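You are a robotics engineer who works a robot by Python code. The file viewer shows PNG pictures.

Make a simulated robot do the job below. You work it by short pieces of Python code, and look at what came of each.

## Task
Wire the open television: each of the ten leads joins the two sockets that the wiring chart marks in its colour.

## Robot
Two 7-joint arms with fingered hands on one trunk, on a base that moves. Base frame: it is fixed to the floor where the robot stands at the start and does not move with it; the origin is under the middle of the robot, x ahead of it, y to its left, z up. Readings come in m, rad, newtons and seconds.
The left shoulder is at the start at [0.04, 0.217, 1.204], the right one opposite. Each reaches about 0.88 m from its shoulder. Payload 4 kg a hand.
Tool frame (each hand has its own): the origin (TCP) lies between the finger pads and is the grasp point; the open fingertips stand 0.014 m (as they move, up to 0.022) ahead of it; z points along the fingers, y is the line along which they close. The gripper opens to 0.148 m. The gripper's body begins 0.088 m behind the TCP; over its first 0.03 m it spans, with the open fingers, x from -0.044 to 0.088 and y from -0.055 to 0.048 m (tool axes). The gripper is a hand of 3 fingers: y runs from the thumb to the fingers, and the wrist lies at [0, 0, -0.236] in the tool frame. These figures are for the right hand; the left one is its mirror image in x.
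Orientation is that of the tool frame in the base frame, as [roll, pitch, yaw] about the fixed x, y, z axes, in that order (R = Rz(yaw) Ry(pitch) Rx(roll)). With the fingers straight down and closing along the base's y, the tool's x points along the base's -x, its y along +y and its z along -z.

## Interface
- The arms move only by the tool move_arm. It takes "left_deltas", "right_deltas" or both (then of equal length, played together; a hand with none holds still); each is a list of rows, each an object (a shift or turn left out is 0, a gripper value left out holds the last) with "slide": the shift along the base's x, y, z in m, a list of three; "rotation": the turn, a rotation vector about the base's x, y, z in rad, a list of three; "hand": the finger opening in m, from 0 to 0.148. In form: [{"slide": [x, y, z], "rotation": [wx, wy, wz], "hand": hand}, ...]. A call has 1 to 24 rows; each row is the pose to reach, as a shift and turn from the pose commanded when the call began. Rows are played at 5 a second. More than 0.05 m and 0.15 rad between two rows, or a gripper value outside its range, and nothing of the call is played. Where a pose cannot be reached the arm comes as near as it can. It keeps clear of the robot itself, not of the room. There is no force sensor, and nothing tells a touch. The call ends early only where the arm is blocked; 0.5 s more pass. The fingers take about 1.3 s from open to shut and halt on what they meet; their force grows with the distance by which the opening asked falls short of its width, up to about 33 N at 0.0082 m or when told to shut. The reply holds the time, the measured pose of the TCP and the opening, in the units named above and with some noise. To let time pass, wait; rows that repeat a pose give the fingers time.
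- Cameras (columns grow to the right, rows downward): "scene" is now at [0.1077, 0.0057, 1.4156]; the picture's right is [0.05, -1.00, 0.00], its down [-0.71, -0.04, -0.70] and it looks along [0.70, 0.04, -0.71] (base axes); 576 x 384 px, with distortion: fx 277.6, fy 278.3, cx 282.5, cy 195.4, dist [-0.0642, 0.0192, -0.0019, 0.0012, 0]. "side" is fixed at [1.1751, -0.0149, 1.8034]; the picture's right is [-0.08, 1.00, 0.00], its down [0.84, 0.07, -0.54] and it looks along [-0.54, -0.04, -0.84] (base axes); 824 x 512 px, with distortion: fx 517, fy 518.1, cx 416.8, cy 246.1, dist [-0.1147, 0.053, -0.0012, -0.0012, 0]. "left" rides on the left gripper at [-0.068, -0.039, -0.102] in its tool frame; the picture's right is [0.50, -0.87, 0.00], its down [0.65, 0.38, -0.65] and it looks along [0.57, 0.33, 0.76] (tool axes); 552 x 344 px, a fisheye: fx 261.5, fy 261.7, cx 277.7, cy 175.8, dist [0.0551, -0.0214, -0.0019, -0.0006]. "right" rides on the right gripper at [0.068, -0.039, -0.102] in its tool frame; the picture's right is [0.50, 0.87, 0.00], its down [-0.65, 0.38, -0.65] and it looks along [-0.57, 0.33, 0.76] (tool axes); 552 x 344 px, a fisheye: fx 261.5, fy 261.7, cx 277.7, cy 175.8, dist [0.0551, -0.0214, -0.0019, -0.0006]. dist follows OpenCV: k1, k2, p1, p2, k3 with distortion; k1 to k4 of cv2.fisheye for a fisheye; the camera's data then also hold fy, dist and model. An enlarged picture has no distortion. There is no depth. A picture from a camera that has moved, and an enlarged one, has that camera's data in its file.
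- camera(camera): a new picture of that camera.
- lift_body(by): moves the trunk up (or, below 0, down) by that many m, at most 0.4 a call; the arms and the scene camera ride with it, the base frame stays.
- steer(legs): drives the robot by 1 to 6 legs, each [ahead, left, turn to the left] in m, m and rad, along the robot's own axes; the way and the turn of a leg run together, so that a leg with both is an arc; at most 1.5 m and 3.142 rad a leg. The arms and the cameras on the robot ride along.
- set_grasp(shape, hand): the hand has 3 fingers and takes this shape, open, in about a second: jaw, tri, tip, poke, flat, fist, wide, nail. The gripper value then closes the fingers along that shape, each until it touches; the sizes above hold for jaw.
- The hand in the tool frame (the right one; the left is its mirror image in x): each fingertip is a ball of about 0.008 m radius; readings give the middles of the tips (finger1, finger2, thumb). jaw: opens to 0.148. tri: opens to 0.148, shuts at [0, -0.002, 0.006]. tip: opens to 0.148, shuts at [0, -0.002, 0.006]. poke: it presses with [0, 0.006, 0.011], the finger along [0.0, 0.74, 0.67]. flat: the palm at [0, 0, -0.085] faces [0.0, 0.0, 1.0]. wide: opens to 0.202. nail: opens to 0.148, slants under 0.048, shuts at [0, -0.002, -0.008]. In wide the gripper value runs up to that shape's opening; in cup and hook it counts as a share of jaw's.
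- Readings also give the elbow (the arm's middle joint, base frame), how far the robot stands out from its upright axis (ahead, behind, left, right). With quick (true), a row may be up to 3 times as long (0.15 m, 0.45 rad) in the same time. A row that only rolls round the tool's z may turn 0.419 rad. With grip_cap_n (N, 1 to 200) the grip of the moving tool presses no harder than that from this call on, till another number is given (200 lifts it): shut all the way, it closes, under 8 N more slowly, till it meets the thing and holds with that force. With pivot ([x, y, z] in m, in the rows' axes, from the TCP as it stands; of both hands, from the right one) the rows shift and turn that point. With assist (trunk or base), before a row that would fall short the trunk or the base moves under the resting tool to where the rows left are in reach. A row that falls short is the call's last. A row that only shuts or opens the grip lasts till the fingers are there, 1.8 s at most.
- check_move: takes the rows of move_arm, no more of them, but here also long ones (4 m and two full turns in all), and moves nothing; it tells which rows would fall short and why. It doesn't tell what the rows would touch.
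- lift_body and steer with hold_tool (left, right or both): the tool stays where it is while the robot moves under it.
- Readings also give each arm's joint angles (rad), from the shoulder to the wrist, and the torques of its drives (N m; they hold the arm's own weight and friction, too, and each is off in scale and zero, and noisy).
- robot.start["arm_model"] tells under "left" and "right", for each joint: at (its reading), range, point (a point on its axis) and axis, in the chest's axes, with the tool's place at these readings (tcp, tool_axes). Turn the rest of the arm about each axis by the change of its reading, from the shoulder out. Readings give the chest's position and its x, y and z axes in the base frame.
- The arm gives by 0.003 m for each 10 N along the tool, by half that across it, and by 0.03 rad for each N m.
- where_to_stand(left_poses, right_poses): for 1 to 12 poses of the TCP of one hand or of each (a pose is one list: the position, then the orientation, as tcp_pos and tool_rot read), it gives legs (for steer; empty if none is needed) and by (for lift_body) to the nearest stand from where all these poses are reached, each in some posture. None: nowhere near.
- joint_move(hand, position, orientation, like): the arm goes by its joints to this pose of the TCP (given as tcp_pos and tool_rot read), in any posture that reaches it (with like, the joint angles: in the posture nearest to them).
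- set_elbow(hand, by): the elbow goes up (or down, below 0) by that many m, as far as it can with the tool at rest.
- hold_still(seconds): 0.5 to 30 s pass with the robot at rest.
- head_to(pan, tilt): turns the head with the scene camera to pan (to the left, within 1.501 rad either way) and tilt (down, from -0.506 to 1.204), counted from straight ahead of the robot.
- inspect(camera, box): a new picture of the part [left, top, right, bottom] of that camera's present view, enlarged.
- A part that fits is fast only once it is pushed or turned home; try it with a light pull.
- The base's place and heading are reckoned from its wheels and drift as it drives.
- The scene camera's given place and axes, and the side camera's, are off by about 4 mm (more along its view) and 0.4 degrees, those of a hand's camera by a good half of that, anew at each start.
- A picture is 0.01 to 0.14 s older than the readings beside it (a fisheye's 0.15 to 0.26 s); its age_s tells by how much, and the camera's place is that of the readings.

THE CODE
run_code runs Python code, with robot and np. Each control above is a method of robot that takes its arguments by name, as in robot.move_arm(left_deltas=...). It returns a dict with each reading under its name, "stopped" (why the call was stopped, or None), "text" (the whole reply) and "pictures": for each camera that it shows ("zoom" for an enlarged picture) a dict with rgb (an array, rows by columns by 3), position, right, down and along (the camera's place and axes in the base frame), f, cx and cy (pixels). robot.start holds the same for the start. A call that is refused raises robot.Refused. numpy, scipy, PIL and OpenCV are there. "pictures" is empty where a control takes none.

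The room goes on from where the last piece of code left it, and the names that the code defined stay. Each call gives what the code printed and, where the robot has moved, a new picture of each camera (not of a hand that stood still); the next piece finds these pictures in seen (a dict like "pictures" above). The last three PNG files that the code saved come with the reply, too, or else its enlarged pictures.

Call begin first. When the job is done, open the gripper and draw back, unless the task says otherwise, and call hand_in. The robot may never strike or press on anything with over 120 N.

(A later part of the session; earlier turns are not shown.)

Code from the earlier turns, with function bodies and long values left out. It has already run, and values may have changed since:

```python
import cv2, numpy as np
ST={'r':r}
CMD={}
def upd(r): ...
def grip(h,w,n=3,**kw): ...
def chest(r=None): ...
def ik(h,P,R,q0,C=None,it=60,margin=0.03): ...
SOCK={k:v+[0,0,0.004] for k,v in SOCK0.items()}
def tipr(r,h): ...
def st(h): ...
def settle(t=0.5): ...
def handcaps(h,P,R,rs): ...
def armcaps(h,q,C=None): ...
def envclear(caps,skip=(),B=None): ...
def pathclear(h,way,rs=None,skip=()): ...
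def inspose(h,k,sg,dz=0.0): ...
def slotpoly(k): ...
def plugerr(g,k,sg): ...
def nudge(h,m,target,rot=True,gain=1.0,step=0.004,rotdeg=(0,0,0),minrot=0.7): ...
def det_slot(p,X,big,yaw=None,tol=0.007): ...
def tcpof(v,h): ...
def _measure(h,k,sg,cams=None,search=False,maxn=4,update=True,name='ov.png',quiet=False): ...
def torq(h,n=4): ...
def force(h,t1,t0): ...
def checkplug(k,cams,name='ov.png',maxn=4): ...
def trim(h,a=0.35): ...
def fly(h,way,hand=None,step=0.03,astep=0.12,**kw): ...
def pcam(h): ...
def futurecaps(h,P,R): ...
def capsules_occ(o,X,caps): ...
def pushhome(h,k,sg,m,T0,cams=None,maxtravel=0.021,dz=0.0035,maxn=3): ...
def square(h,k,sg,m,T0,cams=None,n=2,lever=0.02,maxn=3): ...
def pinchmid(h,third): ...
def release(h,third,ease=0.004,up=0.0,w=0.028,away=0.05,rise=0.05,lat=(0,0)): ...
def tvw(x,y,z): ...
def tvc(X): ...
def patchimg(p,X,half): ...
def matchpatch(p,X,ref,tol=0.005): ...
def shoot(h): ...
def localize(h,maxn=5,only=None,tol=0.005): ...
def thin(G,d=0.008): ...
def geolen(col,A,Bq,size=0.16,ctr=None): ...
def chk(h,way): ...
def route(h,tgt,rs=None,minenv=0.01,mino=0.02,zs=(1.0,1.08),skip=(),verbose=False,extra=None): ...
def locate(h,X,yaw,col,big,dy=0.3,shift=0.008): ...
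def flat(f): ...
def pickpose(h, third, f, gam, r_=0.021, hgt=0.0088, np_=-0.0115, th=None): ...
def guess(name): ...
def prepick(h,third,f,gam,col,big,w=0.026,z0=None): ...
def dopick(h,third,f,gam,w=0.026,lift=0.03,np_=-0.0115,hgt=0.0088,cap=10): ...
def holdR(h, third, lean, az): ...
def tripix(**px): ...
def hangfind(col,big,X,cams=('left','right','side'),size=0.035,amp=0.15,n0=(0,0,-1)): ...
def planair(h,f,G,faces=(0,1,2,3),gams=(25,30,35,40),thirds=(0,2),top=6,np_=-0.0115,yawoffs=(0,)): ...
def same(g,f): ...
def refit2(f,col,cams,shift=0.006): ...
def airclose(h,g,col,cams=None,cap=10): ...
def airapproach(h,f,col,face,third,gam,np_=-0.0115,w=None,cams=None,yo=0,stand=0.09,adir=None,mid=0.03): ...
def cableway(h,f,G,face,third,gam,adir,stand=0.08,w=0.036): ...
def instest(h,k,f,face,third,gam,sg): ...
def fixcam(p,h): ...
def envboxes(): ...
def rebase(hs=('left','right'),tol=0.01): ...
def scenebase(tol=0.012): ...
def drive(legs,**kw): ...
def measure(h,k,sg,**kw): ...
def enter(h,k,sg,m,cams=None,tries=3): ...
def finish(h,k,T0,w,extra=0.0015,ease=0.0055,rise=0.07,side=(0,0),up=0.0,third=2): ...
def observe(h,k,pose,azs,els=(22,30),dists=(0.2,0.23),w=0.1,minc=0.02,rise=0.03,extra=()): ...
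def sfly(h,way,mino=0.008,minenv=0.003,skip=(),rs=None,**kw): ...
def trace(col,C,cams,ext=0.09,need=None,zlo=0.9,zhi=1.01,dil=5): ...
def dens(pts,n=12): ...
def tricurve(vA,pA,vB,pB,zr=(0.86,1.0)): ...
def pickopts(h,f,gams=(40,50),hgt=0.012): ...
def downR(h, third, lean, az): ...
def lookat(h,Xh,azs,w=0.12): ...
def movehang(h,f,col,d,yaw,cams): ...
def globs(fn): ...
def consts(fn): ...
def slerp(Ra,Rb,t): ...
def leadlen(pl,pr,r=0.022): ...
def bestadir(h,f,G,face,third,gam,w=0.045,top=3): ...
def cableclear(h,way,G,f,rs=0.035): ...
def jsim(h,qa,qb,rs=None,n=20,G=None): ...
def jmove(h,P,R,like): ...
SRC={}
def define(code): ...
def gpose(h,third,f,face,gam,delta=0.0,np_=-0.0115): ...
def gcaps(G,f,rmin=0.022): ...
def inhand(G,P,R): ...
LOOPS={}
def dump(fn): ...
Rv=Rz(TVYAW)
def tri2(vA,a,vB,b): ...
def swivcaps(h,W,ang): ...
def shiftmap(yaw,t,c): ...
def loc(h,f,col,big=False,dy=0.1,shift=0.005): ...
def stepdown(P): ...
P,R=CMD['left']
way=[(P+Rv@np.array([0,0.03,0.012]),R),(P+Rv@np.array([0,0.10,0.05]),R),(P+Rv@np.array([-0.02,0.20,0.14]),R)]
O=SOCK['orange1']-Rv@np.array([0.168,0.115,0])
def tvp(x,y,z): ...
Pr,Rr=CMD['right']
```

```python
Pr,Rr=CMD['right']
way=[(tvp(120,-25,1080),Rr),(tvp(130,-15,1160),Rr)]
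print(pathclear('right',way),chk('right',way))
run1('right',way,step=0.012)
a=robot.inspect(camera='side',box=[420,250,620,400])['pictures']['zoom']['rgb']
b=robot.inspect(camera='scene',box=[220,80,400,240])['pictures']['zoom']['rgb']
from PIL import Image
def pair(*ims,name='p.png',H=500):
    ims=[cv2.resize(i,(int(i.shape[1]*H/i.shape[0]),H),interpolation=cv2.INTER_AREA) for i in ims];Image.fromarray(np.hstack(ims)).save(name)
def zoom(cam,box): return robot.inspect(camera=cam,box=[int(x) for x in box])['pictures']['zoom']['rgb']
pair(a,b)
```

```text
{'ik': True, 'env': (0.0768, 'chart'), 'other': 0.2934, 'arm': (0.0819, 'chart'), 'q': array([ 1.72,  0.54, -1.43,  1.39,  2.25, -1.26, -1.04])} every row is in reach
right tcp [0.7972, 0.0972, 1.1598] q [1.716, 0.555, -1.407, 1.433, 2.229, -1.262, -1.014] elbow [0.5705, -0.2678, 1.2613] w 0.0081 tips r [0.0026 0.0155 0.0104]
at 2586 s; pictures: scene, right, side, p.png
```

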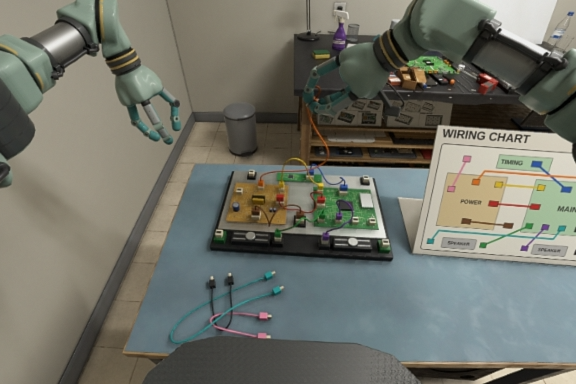

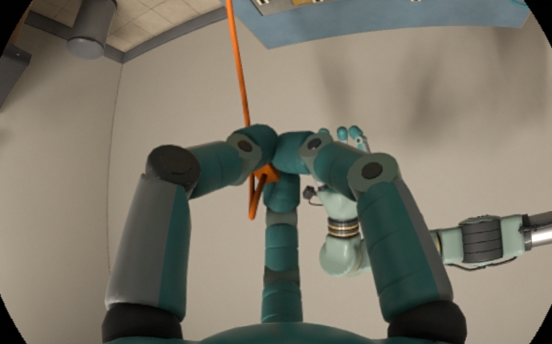

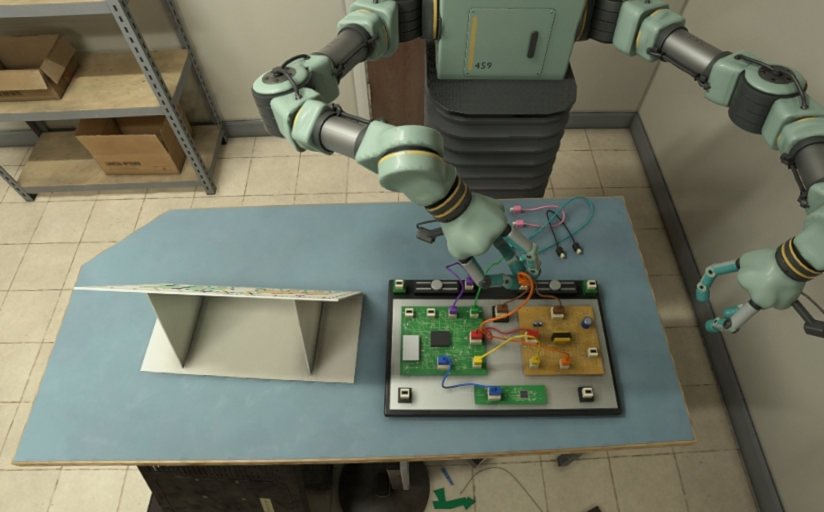

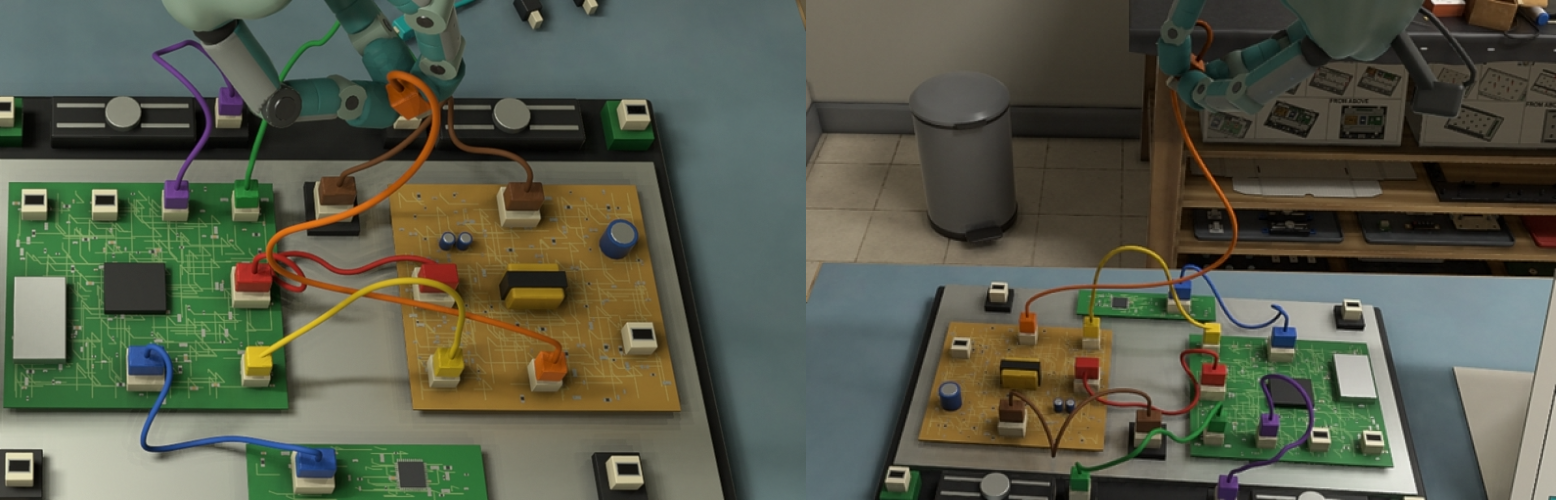

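```python
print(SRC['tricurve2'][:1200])
def pz(x,y,box,w): 
    return None
print(dump(tripix))
```

```text
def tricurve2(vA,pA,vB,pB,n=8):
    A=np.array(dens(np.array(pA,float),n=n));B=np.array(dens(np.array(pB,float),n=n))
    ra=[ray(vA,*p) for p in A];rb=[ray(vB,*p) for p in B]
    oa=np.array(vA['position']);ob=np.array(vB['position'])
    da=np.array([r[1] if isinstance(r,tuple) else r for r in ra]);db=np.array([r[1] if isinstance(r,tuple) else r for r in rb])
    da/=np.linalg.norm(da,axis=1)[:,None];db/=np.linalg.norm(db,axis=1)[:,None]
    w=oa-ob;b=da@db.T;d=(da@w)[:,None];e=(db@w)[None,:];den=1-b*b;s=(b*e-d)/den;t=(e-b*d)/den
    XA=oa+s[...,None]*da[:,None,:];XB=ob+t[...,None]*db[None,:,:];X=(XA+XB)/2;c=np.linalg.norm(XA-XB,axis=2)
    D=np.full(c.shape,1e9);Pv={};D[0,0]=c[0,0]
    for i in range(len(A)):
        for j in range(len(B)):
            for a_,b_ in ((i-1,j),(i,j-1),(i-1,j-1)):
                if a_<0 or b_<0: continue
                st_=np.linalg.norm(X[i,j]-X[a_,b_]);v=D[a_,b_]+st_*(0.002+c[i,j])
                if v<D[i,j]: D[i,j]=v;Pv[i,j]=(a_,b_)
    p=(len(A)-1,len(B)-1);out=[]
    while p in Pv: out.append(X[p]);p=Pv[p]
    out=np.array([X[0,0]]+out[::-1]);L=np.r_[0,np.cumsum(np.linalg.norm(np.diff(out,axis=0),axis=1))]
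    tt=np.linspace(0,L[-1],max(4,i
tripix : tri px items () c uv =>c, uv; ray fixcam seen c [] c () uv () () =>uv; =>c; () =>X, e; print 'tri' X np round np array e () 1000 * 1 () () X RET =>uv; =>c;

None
at 2586 s; pictures: none, as the robot has not moved
```

```python
va=fixcam(robot.inspect(camera='side',box=[420,250,620,400])['pictures']['zoom'],'side') if fixcam.__code__.co_argcount>1 else None
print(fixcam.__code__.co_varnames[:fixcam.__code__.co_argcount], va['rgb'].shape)
vb=fixcam(robot.inspect(camera='scene',box=[220,80,400,240])['pictures']['zoom'],'scene');print(vb['rgb'].shape)
ka=va['rgb'].shape[0]/500;kb=vb['rgb'].shape[0]/500;wa=int(va['rgb'].shape[1]/ka)
pA=[(547,362),(535,340),(480,328),(400,305),(330,288),(285,272),(272,250),(290,232),(340,218),(395,188),(425,150),(436,110),(425,84),(398,74),(392,85),(402,98)]
pB=[(1028,318),(1033,298),(1075,290),(1130,285),(1185,278),(1218,264),(1235,235),(1225,200),(1200,165),(1180,125),(1175,80),(1185,35),(1205,22),(1212,38),(1200,60)]
C=tricurve2(va,np.array(pA)*ka,vb,(np.array(pB)-[wa,0])*kb)
C=C[0] if isinstance(C,tuple) else C
print(np.array([tvc(c) for c in C]).round(),np.linalg.norm(np.diff(C,axis=0),axis=1).sum())
```

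```text
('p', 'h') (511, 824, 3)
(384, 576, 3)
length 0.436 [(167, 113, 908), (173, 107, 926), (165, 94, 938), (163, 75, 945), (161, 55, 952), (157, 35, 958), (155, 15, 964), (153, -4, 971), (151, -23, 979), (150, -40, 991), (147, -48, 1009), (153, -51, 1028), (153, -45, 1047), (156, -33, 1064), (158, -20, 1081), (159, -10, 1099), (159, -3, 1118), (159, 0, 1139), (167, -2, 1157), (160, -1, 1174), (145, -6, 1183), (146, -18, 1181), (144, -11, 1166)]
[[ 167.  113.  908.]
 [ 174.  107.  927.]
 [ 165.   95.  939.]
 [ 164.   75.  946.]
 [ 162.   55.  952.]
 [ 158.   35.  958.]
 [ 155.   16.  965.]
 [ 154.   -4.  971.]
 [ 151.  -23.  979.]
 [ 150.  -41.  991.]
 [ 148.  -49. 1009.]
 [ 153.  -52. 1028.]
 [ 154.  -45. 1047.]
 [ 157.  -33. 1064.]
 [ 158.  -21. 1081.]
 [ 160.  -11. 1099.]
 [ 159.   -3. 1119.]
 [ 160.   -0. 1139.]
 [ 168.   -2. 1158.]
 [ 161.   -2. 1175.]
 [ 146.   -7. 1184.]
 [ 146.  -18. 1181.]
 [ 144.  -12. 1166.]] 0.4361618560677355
at 2586 s; pictures: 5992_zoom.png, 5993_zoom.png
```

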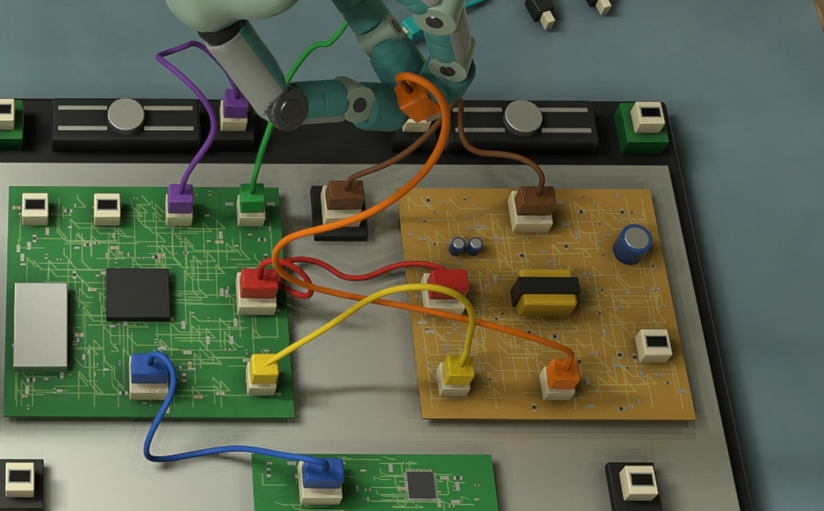

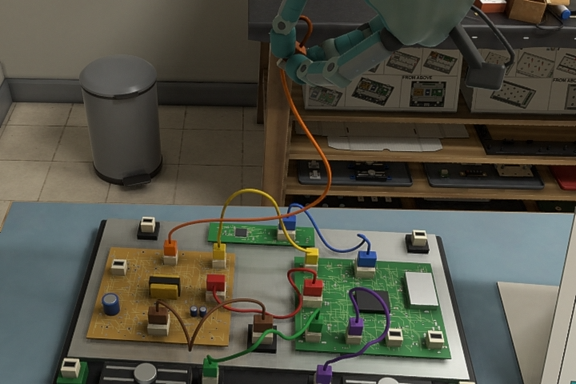

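```python
tg=inspose('right','orange2',1,0.008)
print(tvc(tg[0]).round(),tg[1][:,2].round(2),tetherlen('right',tg,'orange1'))
W,pen=plan_one('right',tg,anchor='orange1',Lmax=0.42,up0=0,lift=0.07,final=0.05)
print([tvc(w[0]).round().tolist() for w in W],pathclear('right',W))
print(dump(envboxes))
```

```text
[ 213. -185.  917.] [ 0.22  0.05 -0.97] (np.float64(0.37878759821626035), np.float64(1.7505600057084048))
right roll 2 penalty 0.91 {'other': 0.304, 'L': np.float64(0.393), 'th': 104, 'loops': 0.072, 'env': -0.014, 'mg': 0.62, 'q': array([ 1.6,  0.4, -1.7,  0.9,  2. , -1.5, -1.2]), 'arms': 0.303, 'armenv': 0.044} 199
[[156.0, -52.0, 1130.0], [170.0, -96.0, 1074.0], [192.0, -132.0, 1013.0], [213.0, -185.0, 987.0], [213.0, -185.0, 967.0]] {'ik': True, 'env': (-0.0138, 'chart'), 'other': 0.309, 'arm': (0.0444, 'chart'), 'q': array([ 1.6 ,  0.38, -1.7 ,  0.87,  2.03, -1.53, -1.17])}
envboxes : _envboxes () n c R hf =>n, c; =>R, hf; n ('table', 'chart', 'chartbk') ? n MAP 0 [] c @ MAP 1 [] + MAP 0 [] R @ hf n, c R, hf =>hf; =>R; =>c; =>n; RET =>hf; =>R; =>c; =>n;

None
at 2586 s; pictures: none, as the robot has not moved
```

```python
B=envboxes()
for b in B:
    if 'chart' in b[0]: print(b[0],np.round(b[1],3),np.round(b[2],2).tolist(),np.round(b[3],3))
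rs=tipr(ST['r'],'right')
Bc=[b for b in B if 'chart' in b[0]]
for dz in (-0.016,-0.008,0,0.01,0.02,0.03,0.05,0.08):
    hc=handcaps('right',tg[0]+np.array([0,0,dz]),tg[1],rs)
    cl=[(envclear([c],B=Bc)[0],i) for i,c in enumerate(hc)];cl.sort()
    i=cl[0][1];print(dz,[(round(a,3),i) for a,i in cl[:3]],hc[i][0].round(3),hc[i][1].round(3),hc[i][2])
print(SOCK['orange2'])
pair(zoom('side',[250,240,470,430]),zoom('scene',[340,110,480,270]))
```

```text
chart [ 0.769 -0.374  0.982] [[0.86, -0.04, 0.51], [0.04, 1.0, 0.02], [-0.51, 0.0, 0.86]] [0.006 0.218 0.158]
chartbk [ 0.829 -0.372  0.93 ] [[1.0, -0.04, 0.0], [0.04, 1.0, 0.0], [0.0, 0.0, 1.0]] [0.06 0.15 0.1 ]
-0.016 [(0.013, 11), (0.03, 12), (0.035, 10)] [ 0.841 -0.081  1.131] [ 0.84  -0.081  1.132] 0.06
-0.008 [(0.015, 11), (0.026, 12), (0.034, 10)] [ 0.841 -0.081  1.139] [ 0.84  -0.081  1.14 ] 0.06
0 [(0.017, 11), (0.022, 12), (0.032, 13)] [ 0.841 -0.081  1.147] [ 0.84  -0.081  1.148] 0.06
0.01 [(0.017, 12), (0.021, 11), (0.027, 13)] [ 0.836 -0.154  1.024] [ 0.836 -0.154  1.024] 0.022
0.02 [(0.011, 12), (0.021, 13), (0.026, 11)] [ 0.836 -0.154  1.034] [ 0.836 -0.154  1.034] 0.022
0.03 [(0.006, 12), (0.016, 13), (0.031, 11)] [ 0.836 -0.154  1.044] [ 0.836 -0.154  1.044] 0.022
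0.05 [(-0.004, 12), (0.006, 13), (0.03, 9)] [ 0.836 -0.154  1.064] [ 0.836 -0.154  1.064] 0.022
0.08 [(-0.019, 12), (-0.009, 13), (0.03, 9)] [ 0.836 -0.154  1.094] [ 0.836 -0.154  1.094] 0.022
[ 0.9022 -0.0634  0.8958]
at 2586 s; pictures: p.png
```

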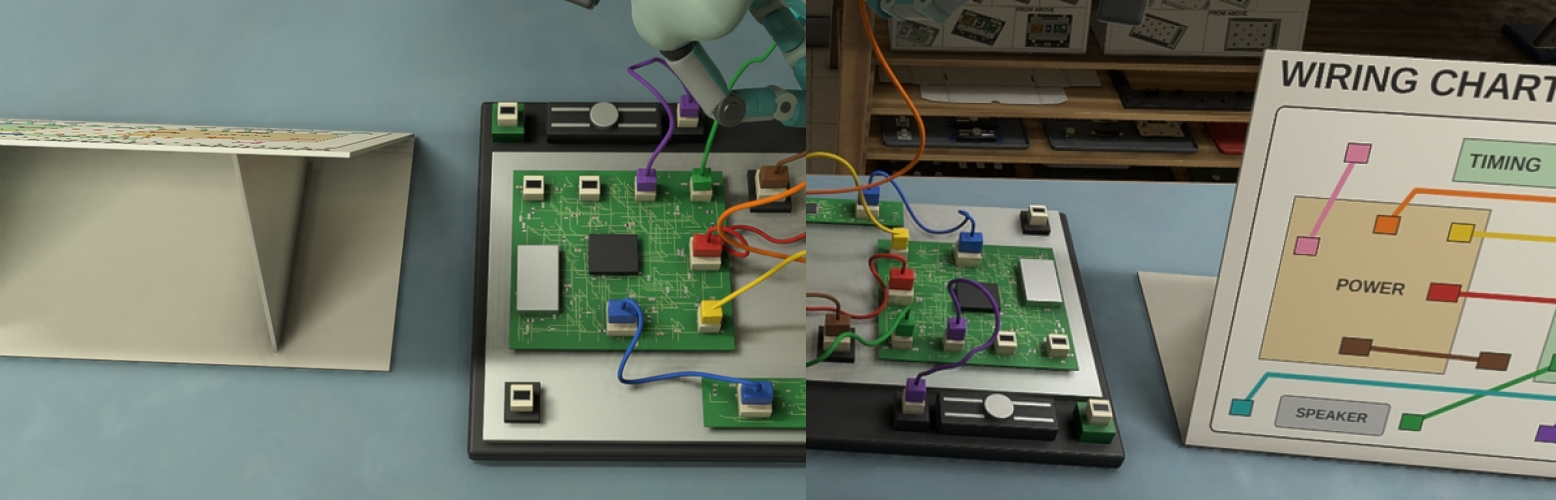

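```python
P,R=tg
for offs in ([(-0.02,0.08,0.15),(0.005,0.045,0.08),(0.01,0.025,0.04),(0.008,0.012,0.02)],[(-0.01,0.07,0.14),(0.015,0.04,0.08),(0.015,0.02,0.04),(0.01,0.01,0.02)]):
    W=[(P+np.array(o),R) for o in offs]
    print(pathclear('right',W),lclear('right',W),[round(tetherlen('right',w,'orange1')[0],3) for w in W],chk('right',W))
    print([envclear(handcaps('right',*w,rs)) for w in W])
```

```text
{'ik': True, 'env': (0.0178, 'chart'), 'other': 0.3056, 'arm': (0.0321, 'chart'), 'q': array([ 1.55,  0.31, -1.72,  0.76,  2.02, -1.46, -1.23])} 0.053 [np.float64(0.359), np.float64(0.36), np.float64(0.367), np.float64(0.374)] every row is in reach
[(0.0697, 'chart'), (0.0228, 'chart'), (0.0186, 'chart'), (0.0202, 'chart')]
{'ik': True, 'env': (0.0175, 'chart'), 'other': 0.3054, 'arm': (0.0305, 'chart'), 'q': array([ 1.55,  0.31, -1.72,  0.74,  2.02, -1.46, -1.25])} 0.056 [np.float64(0.364), np.float64(0.369), np.float64(0.374), np.float64(0.376)] every row is in reach
[(0.0548, 'chart'), (0.0203, 'chart'), (0.0194, 'chart'), (0.0214, 'chart')]
at 2586 s; pictures: scene, side
```

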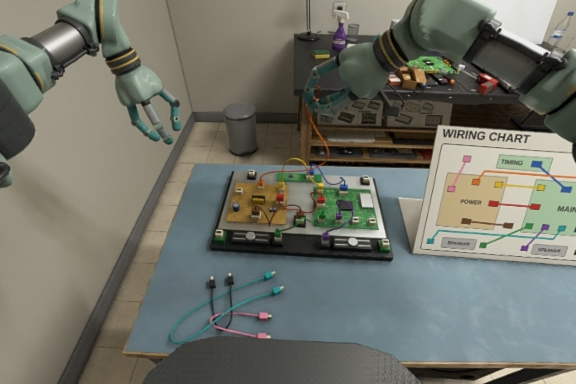

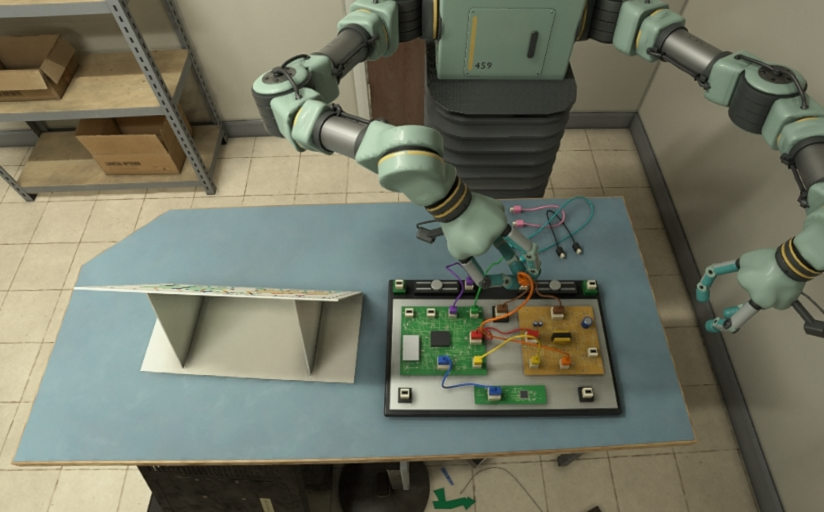

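```python
offs=[(-0.01,0.08,0.14),(0.015,0.055,0.08)]
W=[(P+np.array(o),R) for o in offs]
run1('right',W[:1],step=0.012)
print(envclear(armcaps('right',np.array(ST['r']['right_joint angles']))))
upd(robot.set_elbow(hand='right',by=0.05));st('right')
print(envclear(armcaps('right',np.array(ST['r']['right_joint angles']))))
run1('right',W[1:],step=0.008)
print(envclear(armcaps('right',np.array(ST['r']['right_joint angles']))))
pair(zoom('side',[280,220,620,430]),zoom('scene',[230,40,500,270]))
```

```text
right tcp [0.8828, 0.0108, 1.0571] q [1.759, 0.241, -1.707, 0.855, 2.178, -1.696, -0.99] elbow [0.5903, -0.162, 1.2716] w 0.0083 tips r [0.0018 0.0155 0.0104]
(0.1524, 'chart')
right tcp [0.8828, 0.0111, 1.0576] q [1.948, 0.159, -2.272, 0.853, 2.583, -1.384, -1.21] elbow [0.5818, -0.1344, 1.3185] w 0.0083 tips r [0.0018 0.0155 0.0104]
(0.1671, 'chart')
right tcp [0.9078, -0.0144, 0.9973] q [1.754, 0.194, -2.053, 0.71, 2.361, -1.426, -1.246] elbow [0.5969, -0.143, 1.257] w 0.0095 tips r [0.0033 0.0163 0.0098]
(0.1021, 'chart')
at 2609 s; pictures: scene, right, side, p.png
```

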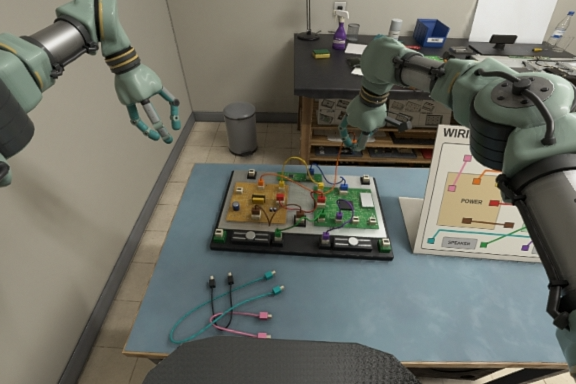

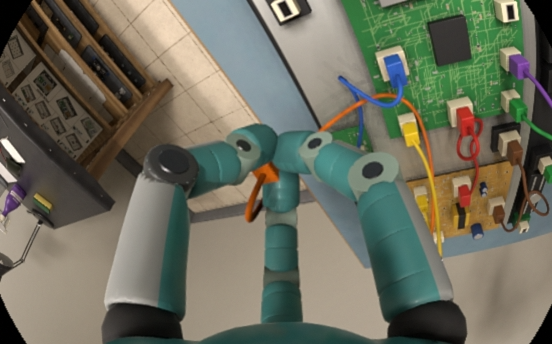

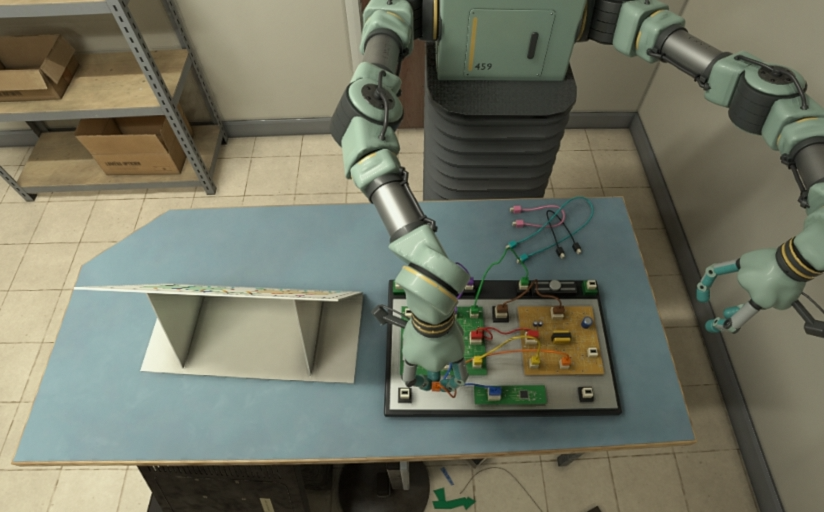

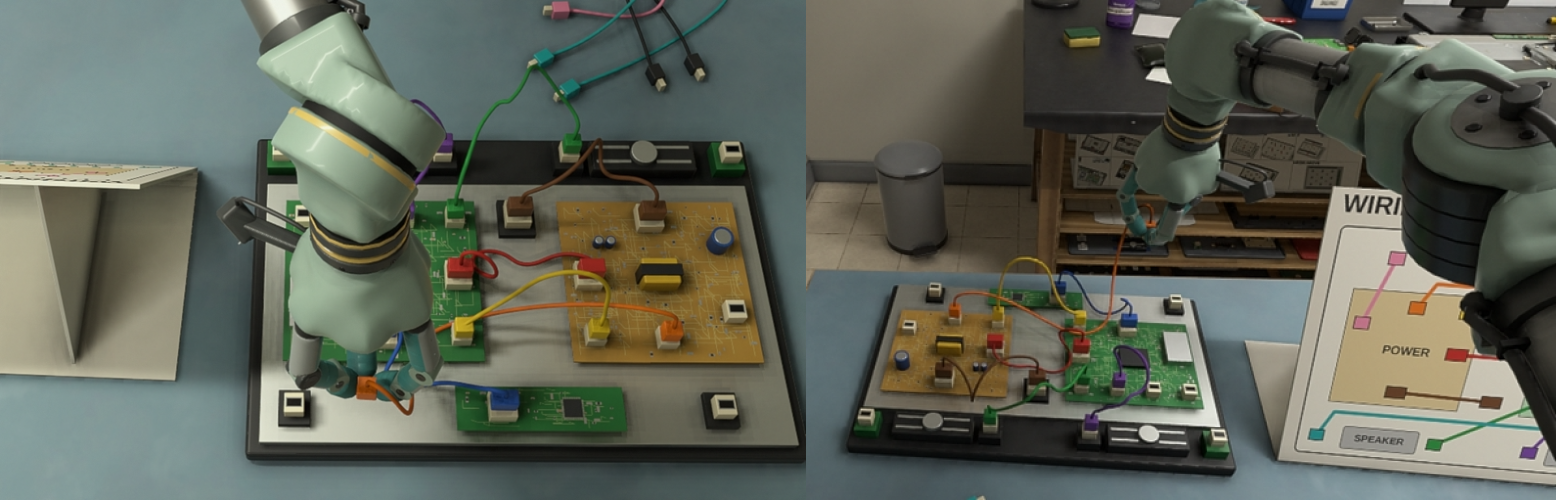

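```python
a=zoom('right',[290,30,490,260]);b=zoom('scene',[250,130,380,220]);c=zoom('right',[210,120,330,240]);pair(a,b,c)
print(tipsin('right'))
```

```text
[[ 12.3  -3.9  -9.3]
 [  1.4   9.7 -11.5]
 [  4.1 -13.1  -9.6]]
at 2609 s; pictures: p.png
```

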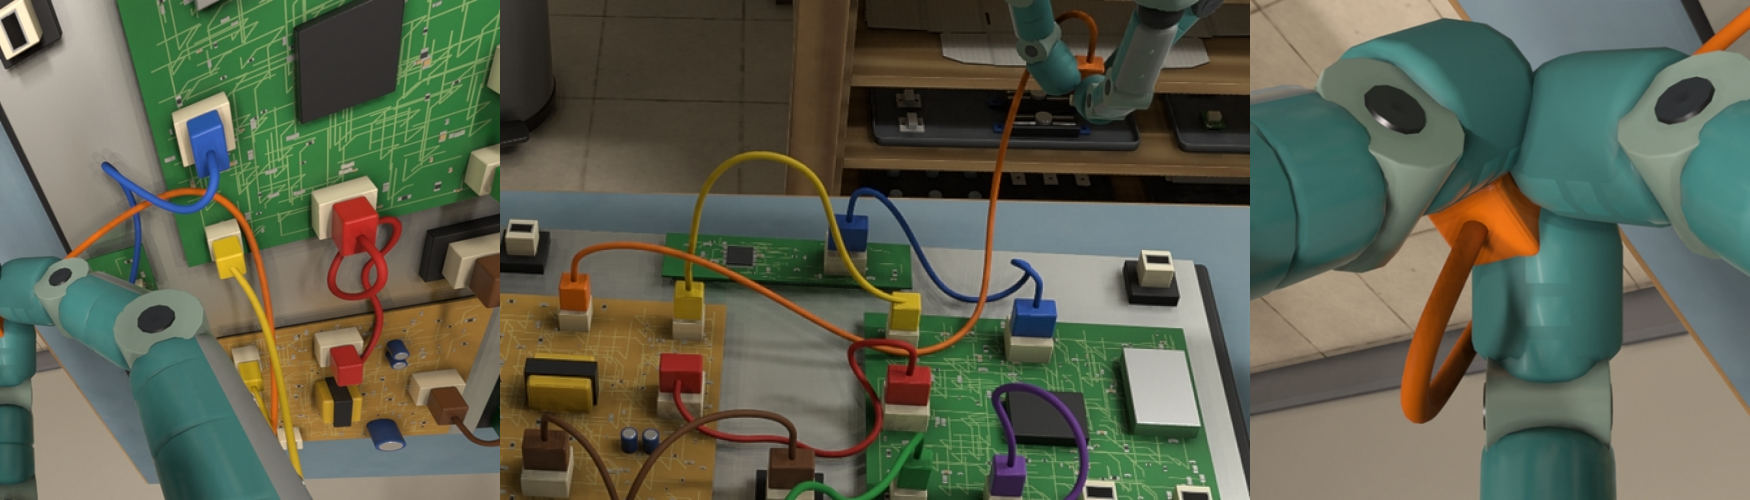

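```python
LOOPS['orange']=np.array([tvp(*p) for p in [(168,115,910),(168,105,935),(165,80,945),(160,50,940),(155,0,925),(148,-45,915),(165,-85,925),(210,-120,945),(240,-150,945)]])
rows=None
grip('left',0.03,n=2)
out=holdscan('left','orange2',tg,N=120000,azr=(100,175),dr=(0.10,0.26),zr=(0.96,1.08),lar=(100,200),lnr=(0.3,1.45))
holdarms('left',out,np.array(ST['r']['left_joint angles']),'right',tg,np.array(ST['r']['right_joint angles']),n=10)
```

```text
{'env plug_green1': 58, 'fov': 104666, 'other': 1821, 'own': 4127, 'reach': 1268, 'env plug_yellow2': 69, 'env plug_purple1': 111, 'env plug_brown2': 31, 'env plug_red2': 108, 'env plug_purple2': 29, 'env plug_orange1': 2, 'env plug_blue1': 3, 'env plug_red1': 19, 'env plug_blue2': 5, 'env plug_yellow1': 3} 7680
[111. -54. 982.] [ 0.77 -0.25 -0.58] L 0.000 th 0 own 0.0203 vis 0.0030 el 17 dist 0.29 caz 153 loops 0.017 oth 0.091
[  80. -122.  997.] [ 0.73 -0.55 -0.4 ] L 0.000 th 0 own 0.0257 vis 0.0027 el 14 dist 0.29 caz 157 loops 0.015 oth 0.054
[111. -96. 985.] [ 0.73 -0.23 -0.64] L 0.000 th 0 own 0.0085 vis 0.0029 el 20 dist 0.29 caz 152 loops 0.016 oth 0.042
[ 109.  -53. 1037.] [ 0.93  0.3  -0.2 ] L 0.000 th 0 own 0.0172 vis 0.0029 el 20 dist 0.29 caz 153 loops 0.016 oth 0.069
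[  89. -115.  976.] [ 0.69 -0.52 -0.51] L 0.000 th 0 own 0.0111 vis 0.0026 el 14 dist 0.29 caz 157 loops 0.015 oth 0.054
[  72. -144.  988.] [ 0.67 -0.44 -0.59] L 0.000 th 0 own 0.0196 vis 0.0026 el 19 dist 0.29 caz 155 loops 0.017 oth 0.053
[ 122. -100.  980.] [ 0.74 -0.12 -0.66] L 0.000 th 0 own 0.0020 vis 0.0027 el 21 dist 0.27 caz 153 loops 0.020 oth 0.031
[  61. -150. 1017.] [ 0.45 -0.82 -0.36] L 0.000 th 0 own 0.0191 vis 0.0026 el 18 dist 0.29 caz 155 loops 0.016 oth 0.054
2 [ 1.7  0.  -2.   1.7 -2.8  1.2 -3. ] mg 0.03 hand (0.0529, 'plug_purple1') arm (0.1745, 'plug_purple2') arms 0.125 elbow z 1.25
6 [ 1.8 -0.1 -2.1  1.6 -2.6  1.2 -3. ] mg 0.03 hand (0.0502, 'plug_purple1') arm (0.1718, 'plug_purple2') arms 0.096 elbow z 1.27
7 [ 1.   0.2 -1.2  1.7 -2.4  0.8  2.4] mg 0.44 hand (0.0485, 'plug_purple2') arm (0.1028, 'table') arms 0.194 elbow z 1.03
8 [ 1.8  0.  -2.   1.6 -2.6  1.5 -2.7] mg 0.29 hand (0.0379, 'plug_red2') arm (0.1824, 'plug_purple2') arms 0.113 elbow z 1.26
9 [ 1.8 -0.1 -2.1  1.7 -2.8  1.6 -2.5] mg 0.09 hand (0.0517, 'plug_purple2') arm (0.1678, 'plug_purple2') arms 0.119 elbow z 1.28
at 2610 s; pictures: scene, left, side
```

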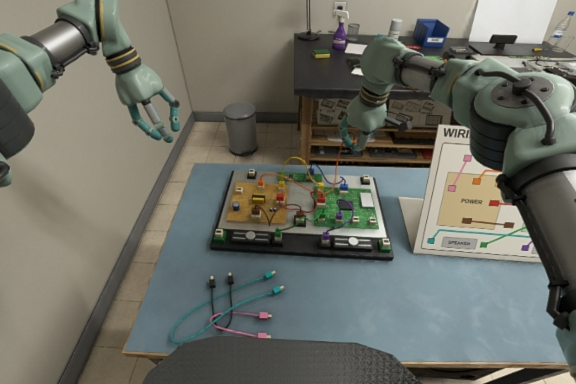

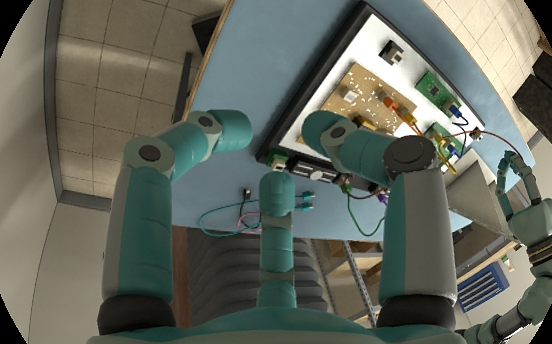

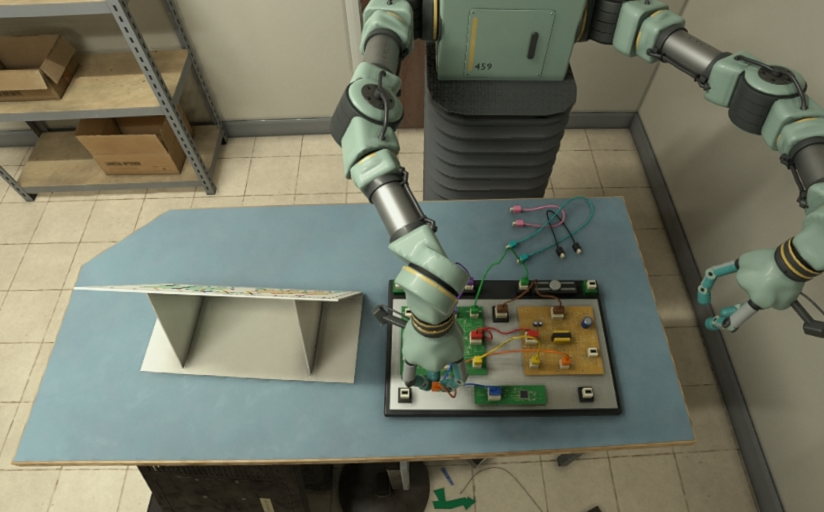

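```python
define('''
def eyepick(h,out,poseo,n=400,minvis=0.001,minlo=0.014,top=8,azpref=None):
    o=OTHER[h];q0=np.array(ST['r'][h+'_joint angles']);qo,_=ik(o,*poseo,np.array(ST['r'][o+'_joint angles']));oc=handcaps(o,*poseo,tipr(ST['r'],o))+armcaps(o,qo);res=[];LC=loopcaps();B=envboxes()
    c=[d for d in out if d['vis']>minvis and d['lo']>minlo and d['oth']>0.025]
    sc=lambda d:min(d['vis'],0.004)*100-4*max(d['dist']-0.2,0)-0.004*d['el']-0.12*np.linalg.norm(logR(d['R']@CMD[h][1].T))-(0 if azpref is None else 0.004*abs((d['caz']-azpref+180)%360-180))
    c.sort(key=lambda d:-sc(d))
    for d in c[:n]:
        qs,ok=ikpath(h,mkrows(*CMD[h],[(d['P'],d['R'])],step=0.1,astep=0.3),q=q0.copy())
        if not ok: continue
        q=qs[-1]
        if margin(h,q)<0.15 or np.sign(q[5])!=np.sign(q0[5]) or abs(q[5])<0.5: continue
        ac=armcaps(h,q)
        if capclear(ac,oc)<0.03 or envclear(ac,B=B)[0]<0.04 or capclear(ac,LC)<0.02: continue
        print(len(res),tvc(d['P']).round(),d['R'][:,2].round(2),'L %(L).3f own %(own).4f vis %(vis).4f el %(el).0f dist %(dist).2f caz %(caz).0f loops %(lo).3f oth %(oth).3f'%d,q.round(1),'arms %.3f'%capclear(ac,oc));res.append(d)
        if len(res)>=top: break
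    print(len(c),'candidates');return res
''')
for a0 in range(90,180,10):
    s=[d for d in out if a0<=d['caz']<a0+10 and d['lo']>0.012]
    if s: b=max(s,key=lambda d:d['vis']);print(a0,len(s),'vis %(vis).4f el %(el).0f dist %(dist).2f'%b)
E=eyepick('left',out,tg,minvis=0.0005)
```

```text
90 103 vis -0.0032 el 28 dist 0.27
100 192 vis -0.0012 el 19 dist 0.30
110 383 vis 0.0003 el 15 dist 0.29
120 518 vis 0.0013 el 14 dist 0.23
130 529 vis 0.0022 el 15 dist 0.27
140 570 vis 0.0023 el 21 dist 0.28
150 565 vis 0.0030 el 17 dist 0.29
160 321 vis 0.0023 el 11 dist 0.30
170 149 vis 0.0001 el 13 dist 0.28
0 [135. -92. 985.] [ 0.57 -0.7  -0.44] L 0.000 own 0.0255 vis 0.0022 el 15 dist 0.26 caz 139 loops 0.014 oth 0.044 [ 1.   0.3 -1.1  1.5 -2.5  0.8  2.3] arms 0.202
1 [ 134. -104. 1008.] [ 0.37 -0.91 -0.21] L 0.000 own 0.0214 vis 0.0019 el 17 dist 0.25 caz 140 loops 0.015 oth 0.030 [ 1.   0.3 -1.1  1.3 -1.5  0.6  1.7] arms 0.221
2 [  56. -154. 1002.] [ 0.49 -0.63 -0.61] L 0.000 own 0.0256 vis 0.0026 el 22 dist 0.29 caz 152 loops 0.020 oth 0.065 [ 1.2  0.2 -1.3  1.7 -2.7  1.2  2.1] arms 0.149
3 [156. -98. 994.] [ 0.57 -0.68 -0.47] L 0.000 own 0.0348 vis 0.0010 el 18 dist 0.25 caz 132 loops 0.015 oth 0.027 [ 1.1  0.2 -1.1  1.4 -2.4  0.8  2.1] arms 0.181
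4 [ 148. -111.  982.] [ 0.36 -0.81 -0.46] L 0.000 own 0.0069 vis 0.0015 el 20 dist 0.25 caz 140 loops 0.014 oth 0.027 [ 1.1  0.2 -1.2  1.2 -1.8  0.8  2.1] arms 0.182
5 [ 132. -106.  997.] [ 0.42 -0.81 -0.4 ] L 0.000 own 0.0150 vis 0.0018 el 19 dist 0.26 caz 141 loops 0.015 oth 0.030 [ 1.1  0.3 -1.1  1.4 -2.   0.7  2.2] arms 0.197
6 [ 127. -106.  977.] [ 0.42 -0.68 -0.6 ] L 0.000 own 0.0047 vis 0.0018 el 19 dist 0.26 caz 141 loops 0.019 oth 0.030 [ 1.2  0.2 -1.2  1.4 -2.2  1.   2.2] arms 0.169
7 [ 145. -103.  978.] [ 0.54 -0.53 -0.65] L 0.000 own 0.0162 vis 0.0017 el 21 dist 0.26 caz 143 loops 0.018 oth 0.028 [ 1.2  0.2 -1.2  1.4 -2.5  1.1  2.5] arms 0.147
611 candidates
at 2610 s; pictures: none, as the robot has not moved
```

```python
P,R=tg
W=[(P+np.array(o),R) for o in [(0.015,0.025,0.04),(0.010,0.012,0.02),(0.004,0.004,0.012)]]
print(pathclear('right',W))
run1('right',W,step=0.006)
print(envclear(armcaps('right',np.array(ST['r']['right_joint angles']))))
d=E[0]
Wl,pen=plan_one('left',(d['P'],d['R']),up0=0.03,lift=0.05)
print([tvc(w[0]).round().tolist() for w in Wl])
pair(zoom('side',[280,220,620,430]),zoom('scene',[230,40,500,270]))
```

```text
{'ik': True, 'env': (0.0184, 'orange2'), 'other': 0.3982, 'arm': (0.0251, 'chart'), 'q': array([ 1.67,  0.31, -2.08,  0.83,  2.25, -1.26, -1.31])}
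right tcp [0.897, -0.0641, 0.9291] q [1.686, 0.33, -2.1, 0.871, 2.25, -1.241, -1.288] elbow [0.5946, -0.1951, 1.2328] w 0.0109 tips r [0.003  0.0157 0.0096]
(0.0244, 'chart')
left roll -107 penalty 0.00 {'other': 0.036, 'loops': 0.014, 'env': 0.028, 'mg': 0.36, 'q': array([ 1. ,  0.2, -1. ,  1.5, -2.5,  0.9,  2.2]), 'arms': 0.199, 'armenv': 0.102} 0
[[146.0, 326.0, 1099.0], [143.0, 221.0, 1083.0], [141.0, 117.0, 1067.0], [138.0, 12.0, 1051.0], [135.0, -92.0, 1035.0], [135.0, -92.0, 985.0]]
at 2623 s; pictures: scene, right, side, p.png
```

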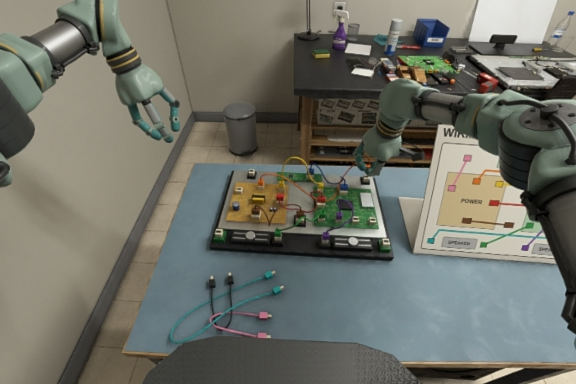

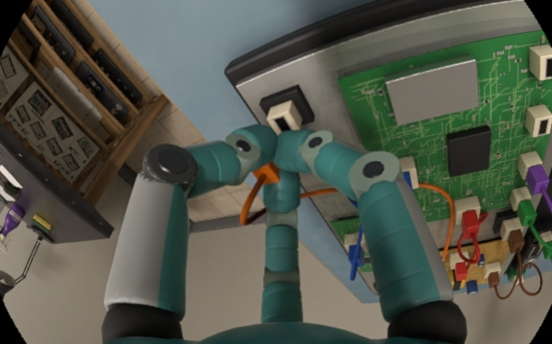

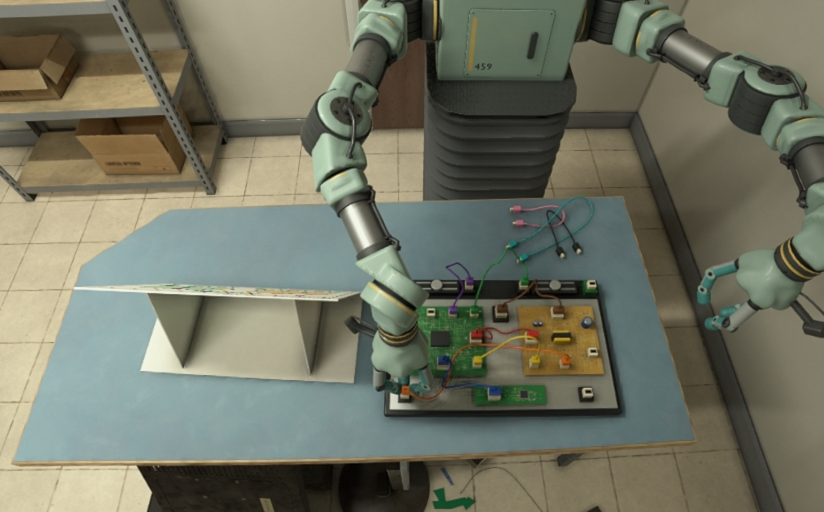

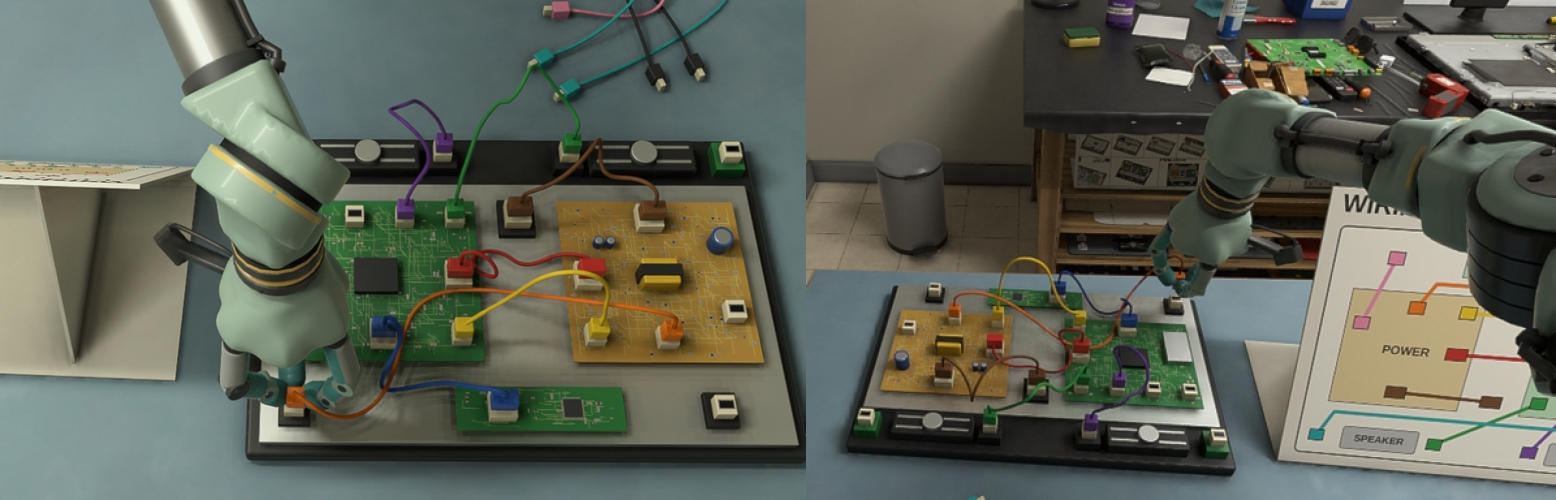

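```python
print(run1('left',Wl))
q=np.array(ST['r']['right_joint angles'])
for dz in (0,-0.008,-0.016,-0.024):
    q2,ok=ik('right',P+np.array([0,0,dz]),R,q);ac=armcaps('right',q2);print(dz,q2.round(2),[(round(envclear([c],B=Bc)[0],3),c[2]) for c in ac])
print(chest()[0])
```

```text
left tcp [0.8095, 0.0189, 0.9858] q [0.949, 0.22, -0.955, 1.571, -2.555, 0.963, 2.211] elbow [0.4919, 0.38, 1.0032] w 0.0301 tips r [0.0232 0.0224 0.0225]
True
0 [ 1.66  0.32 -2.1   0.85  2.24 -1.23 -1.3 ] [(0.19, 0.065), (0.175, 0.08), (0.017, 0.055)]
-0.008 [ 1.65  0.32 -2.1   0.84  2.23 -1.22 -1.31] [(0.186, 0.065), (0.171, 0.08), (0.013, 0.055)]
-0.016 [ 1.63  0.31 -2.1   0.83  2.22 -1.2  -1.32] [(0.182, 0.065), (0.167, 0.08), (0.011, 0.055)]
-0.024 [ 1.62  0.31 -2.1   0.83  2.22 -1.19 -1.32] [(0.178, 0.065), (0.163, 0.08), (0.01, 0.055)]
[0.1794 0.0784 1.2033]
at 2659 s; pictures: scene, left, side
```

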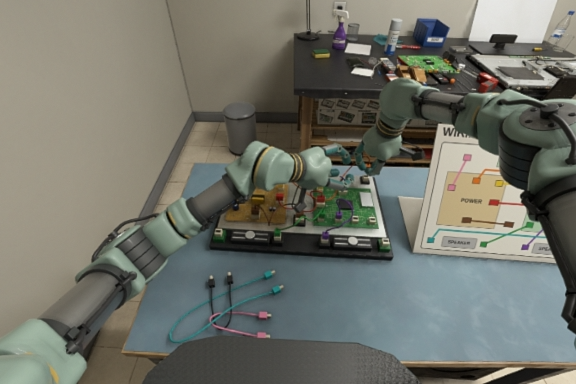

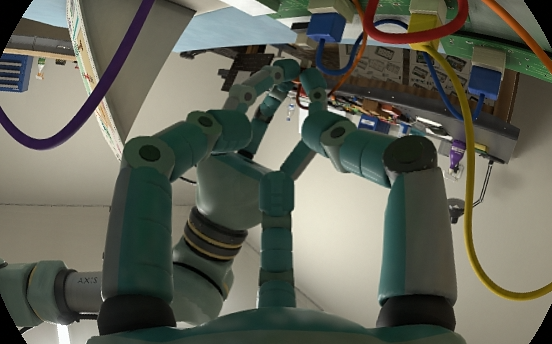

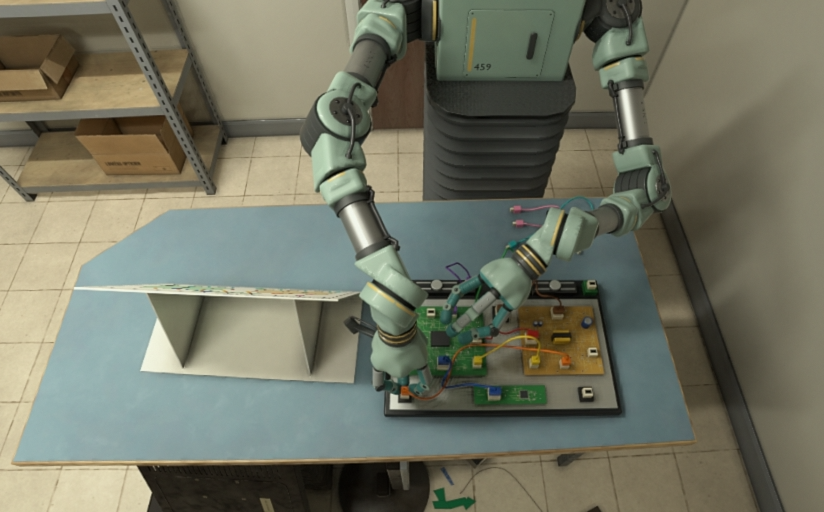

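```python
upd(robot.set_elbow(hand='right',by=0.015));st('right')
fly('right',[(P+np.array([0,0,0.003]),R)],step=0.004);settle(0.6);st('right')
print(envclear(armcaps('right',np.array(ST['r']['right_joint angles']))))
pair(zoom('left',[60,100,260,340]),zoom('left',[260,30,350,120]),zoom('side',[320,240,420,350]))
m=measure('right','orange2',1,search=True)
```

```text
right tcp [0.8972, -0.0649, 0.9283] q [1.724, 0.304, -2.222, 0.869, 2.347, -1.178, -1.335] elbow [0.5918, -0.1862, 1.243] w 0.0088 tips r [0.0026 0.0167 0.0117]
right tcp [0.8926, -0.0686, 0.9213] q [1.684, 0.335, -2.122, 0.894, 2.239, -1.213, -1.293] elbow [0.5949, -0.1979, 1.2303] w 0.0091 tips r [0.0026 0.0167 0.0103]
(0.0193, 'chart')
Traceback (most recent call last):
  File "code415", line 5, in <module>
    m=measure('right','orange2',1,search=True)
ValueError: dictionary update sequence element #0 has length 552; 2 is required
at 2662 s; pictures: scene, right, side, p.png
```

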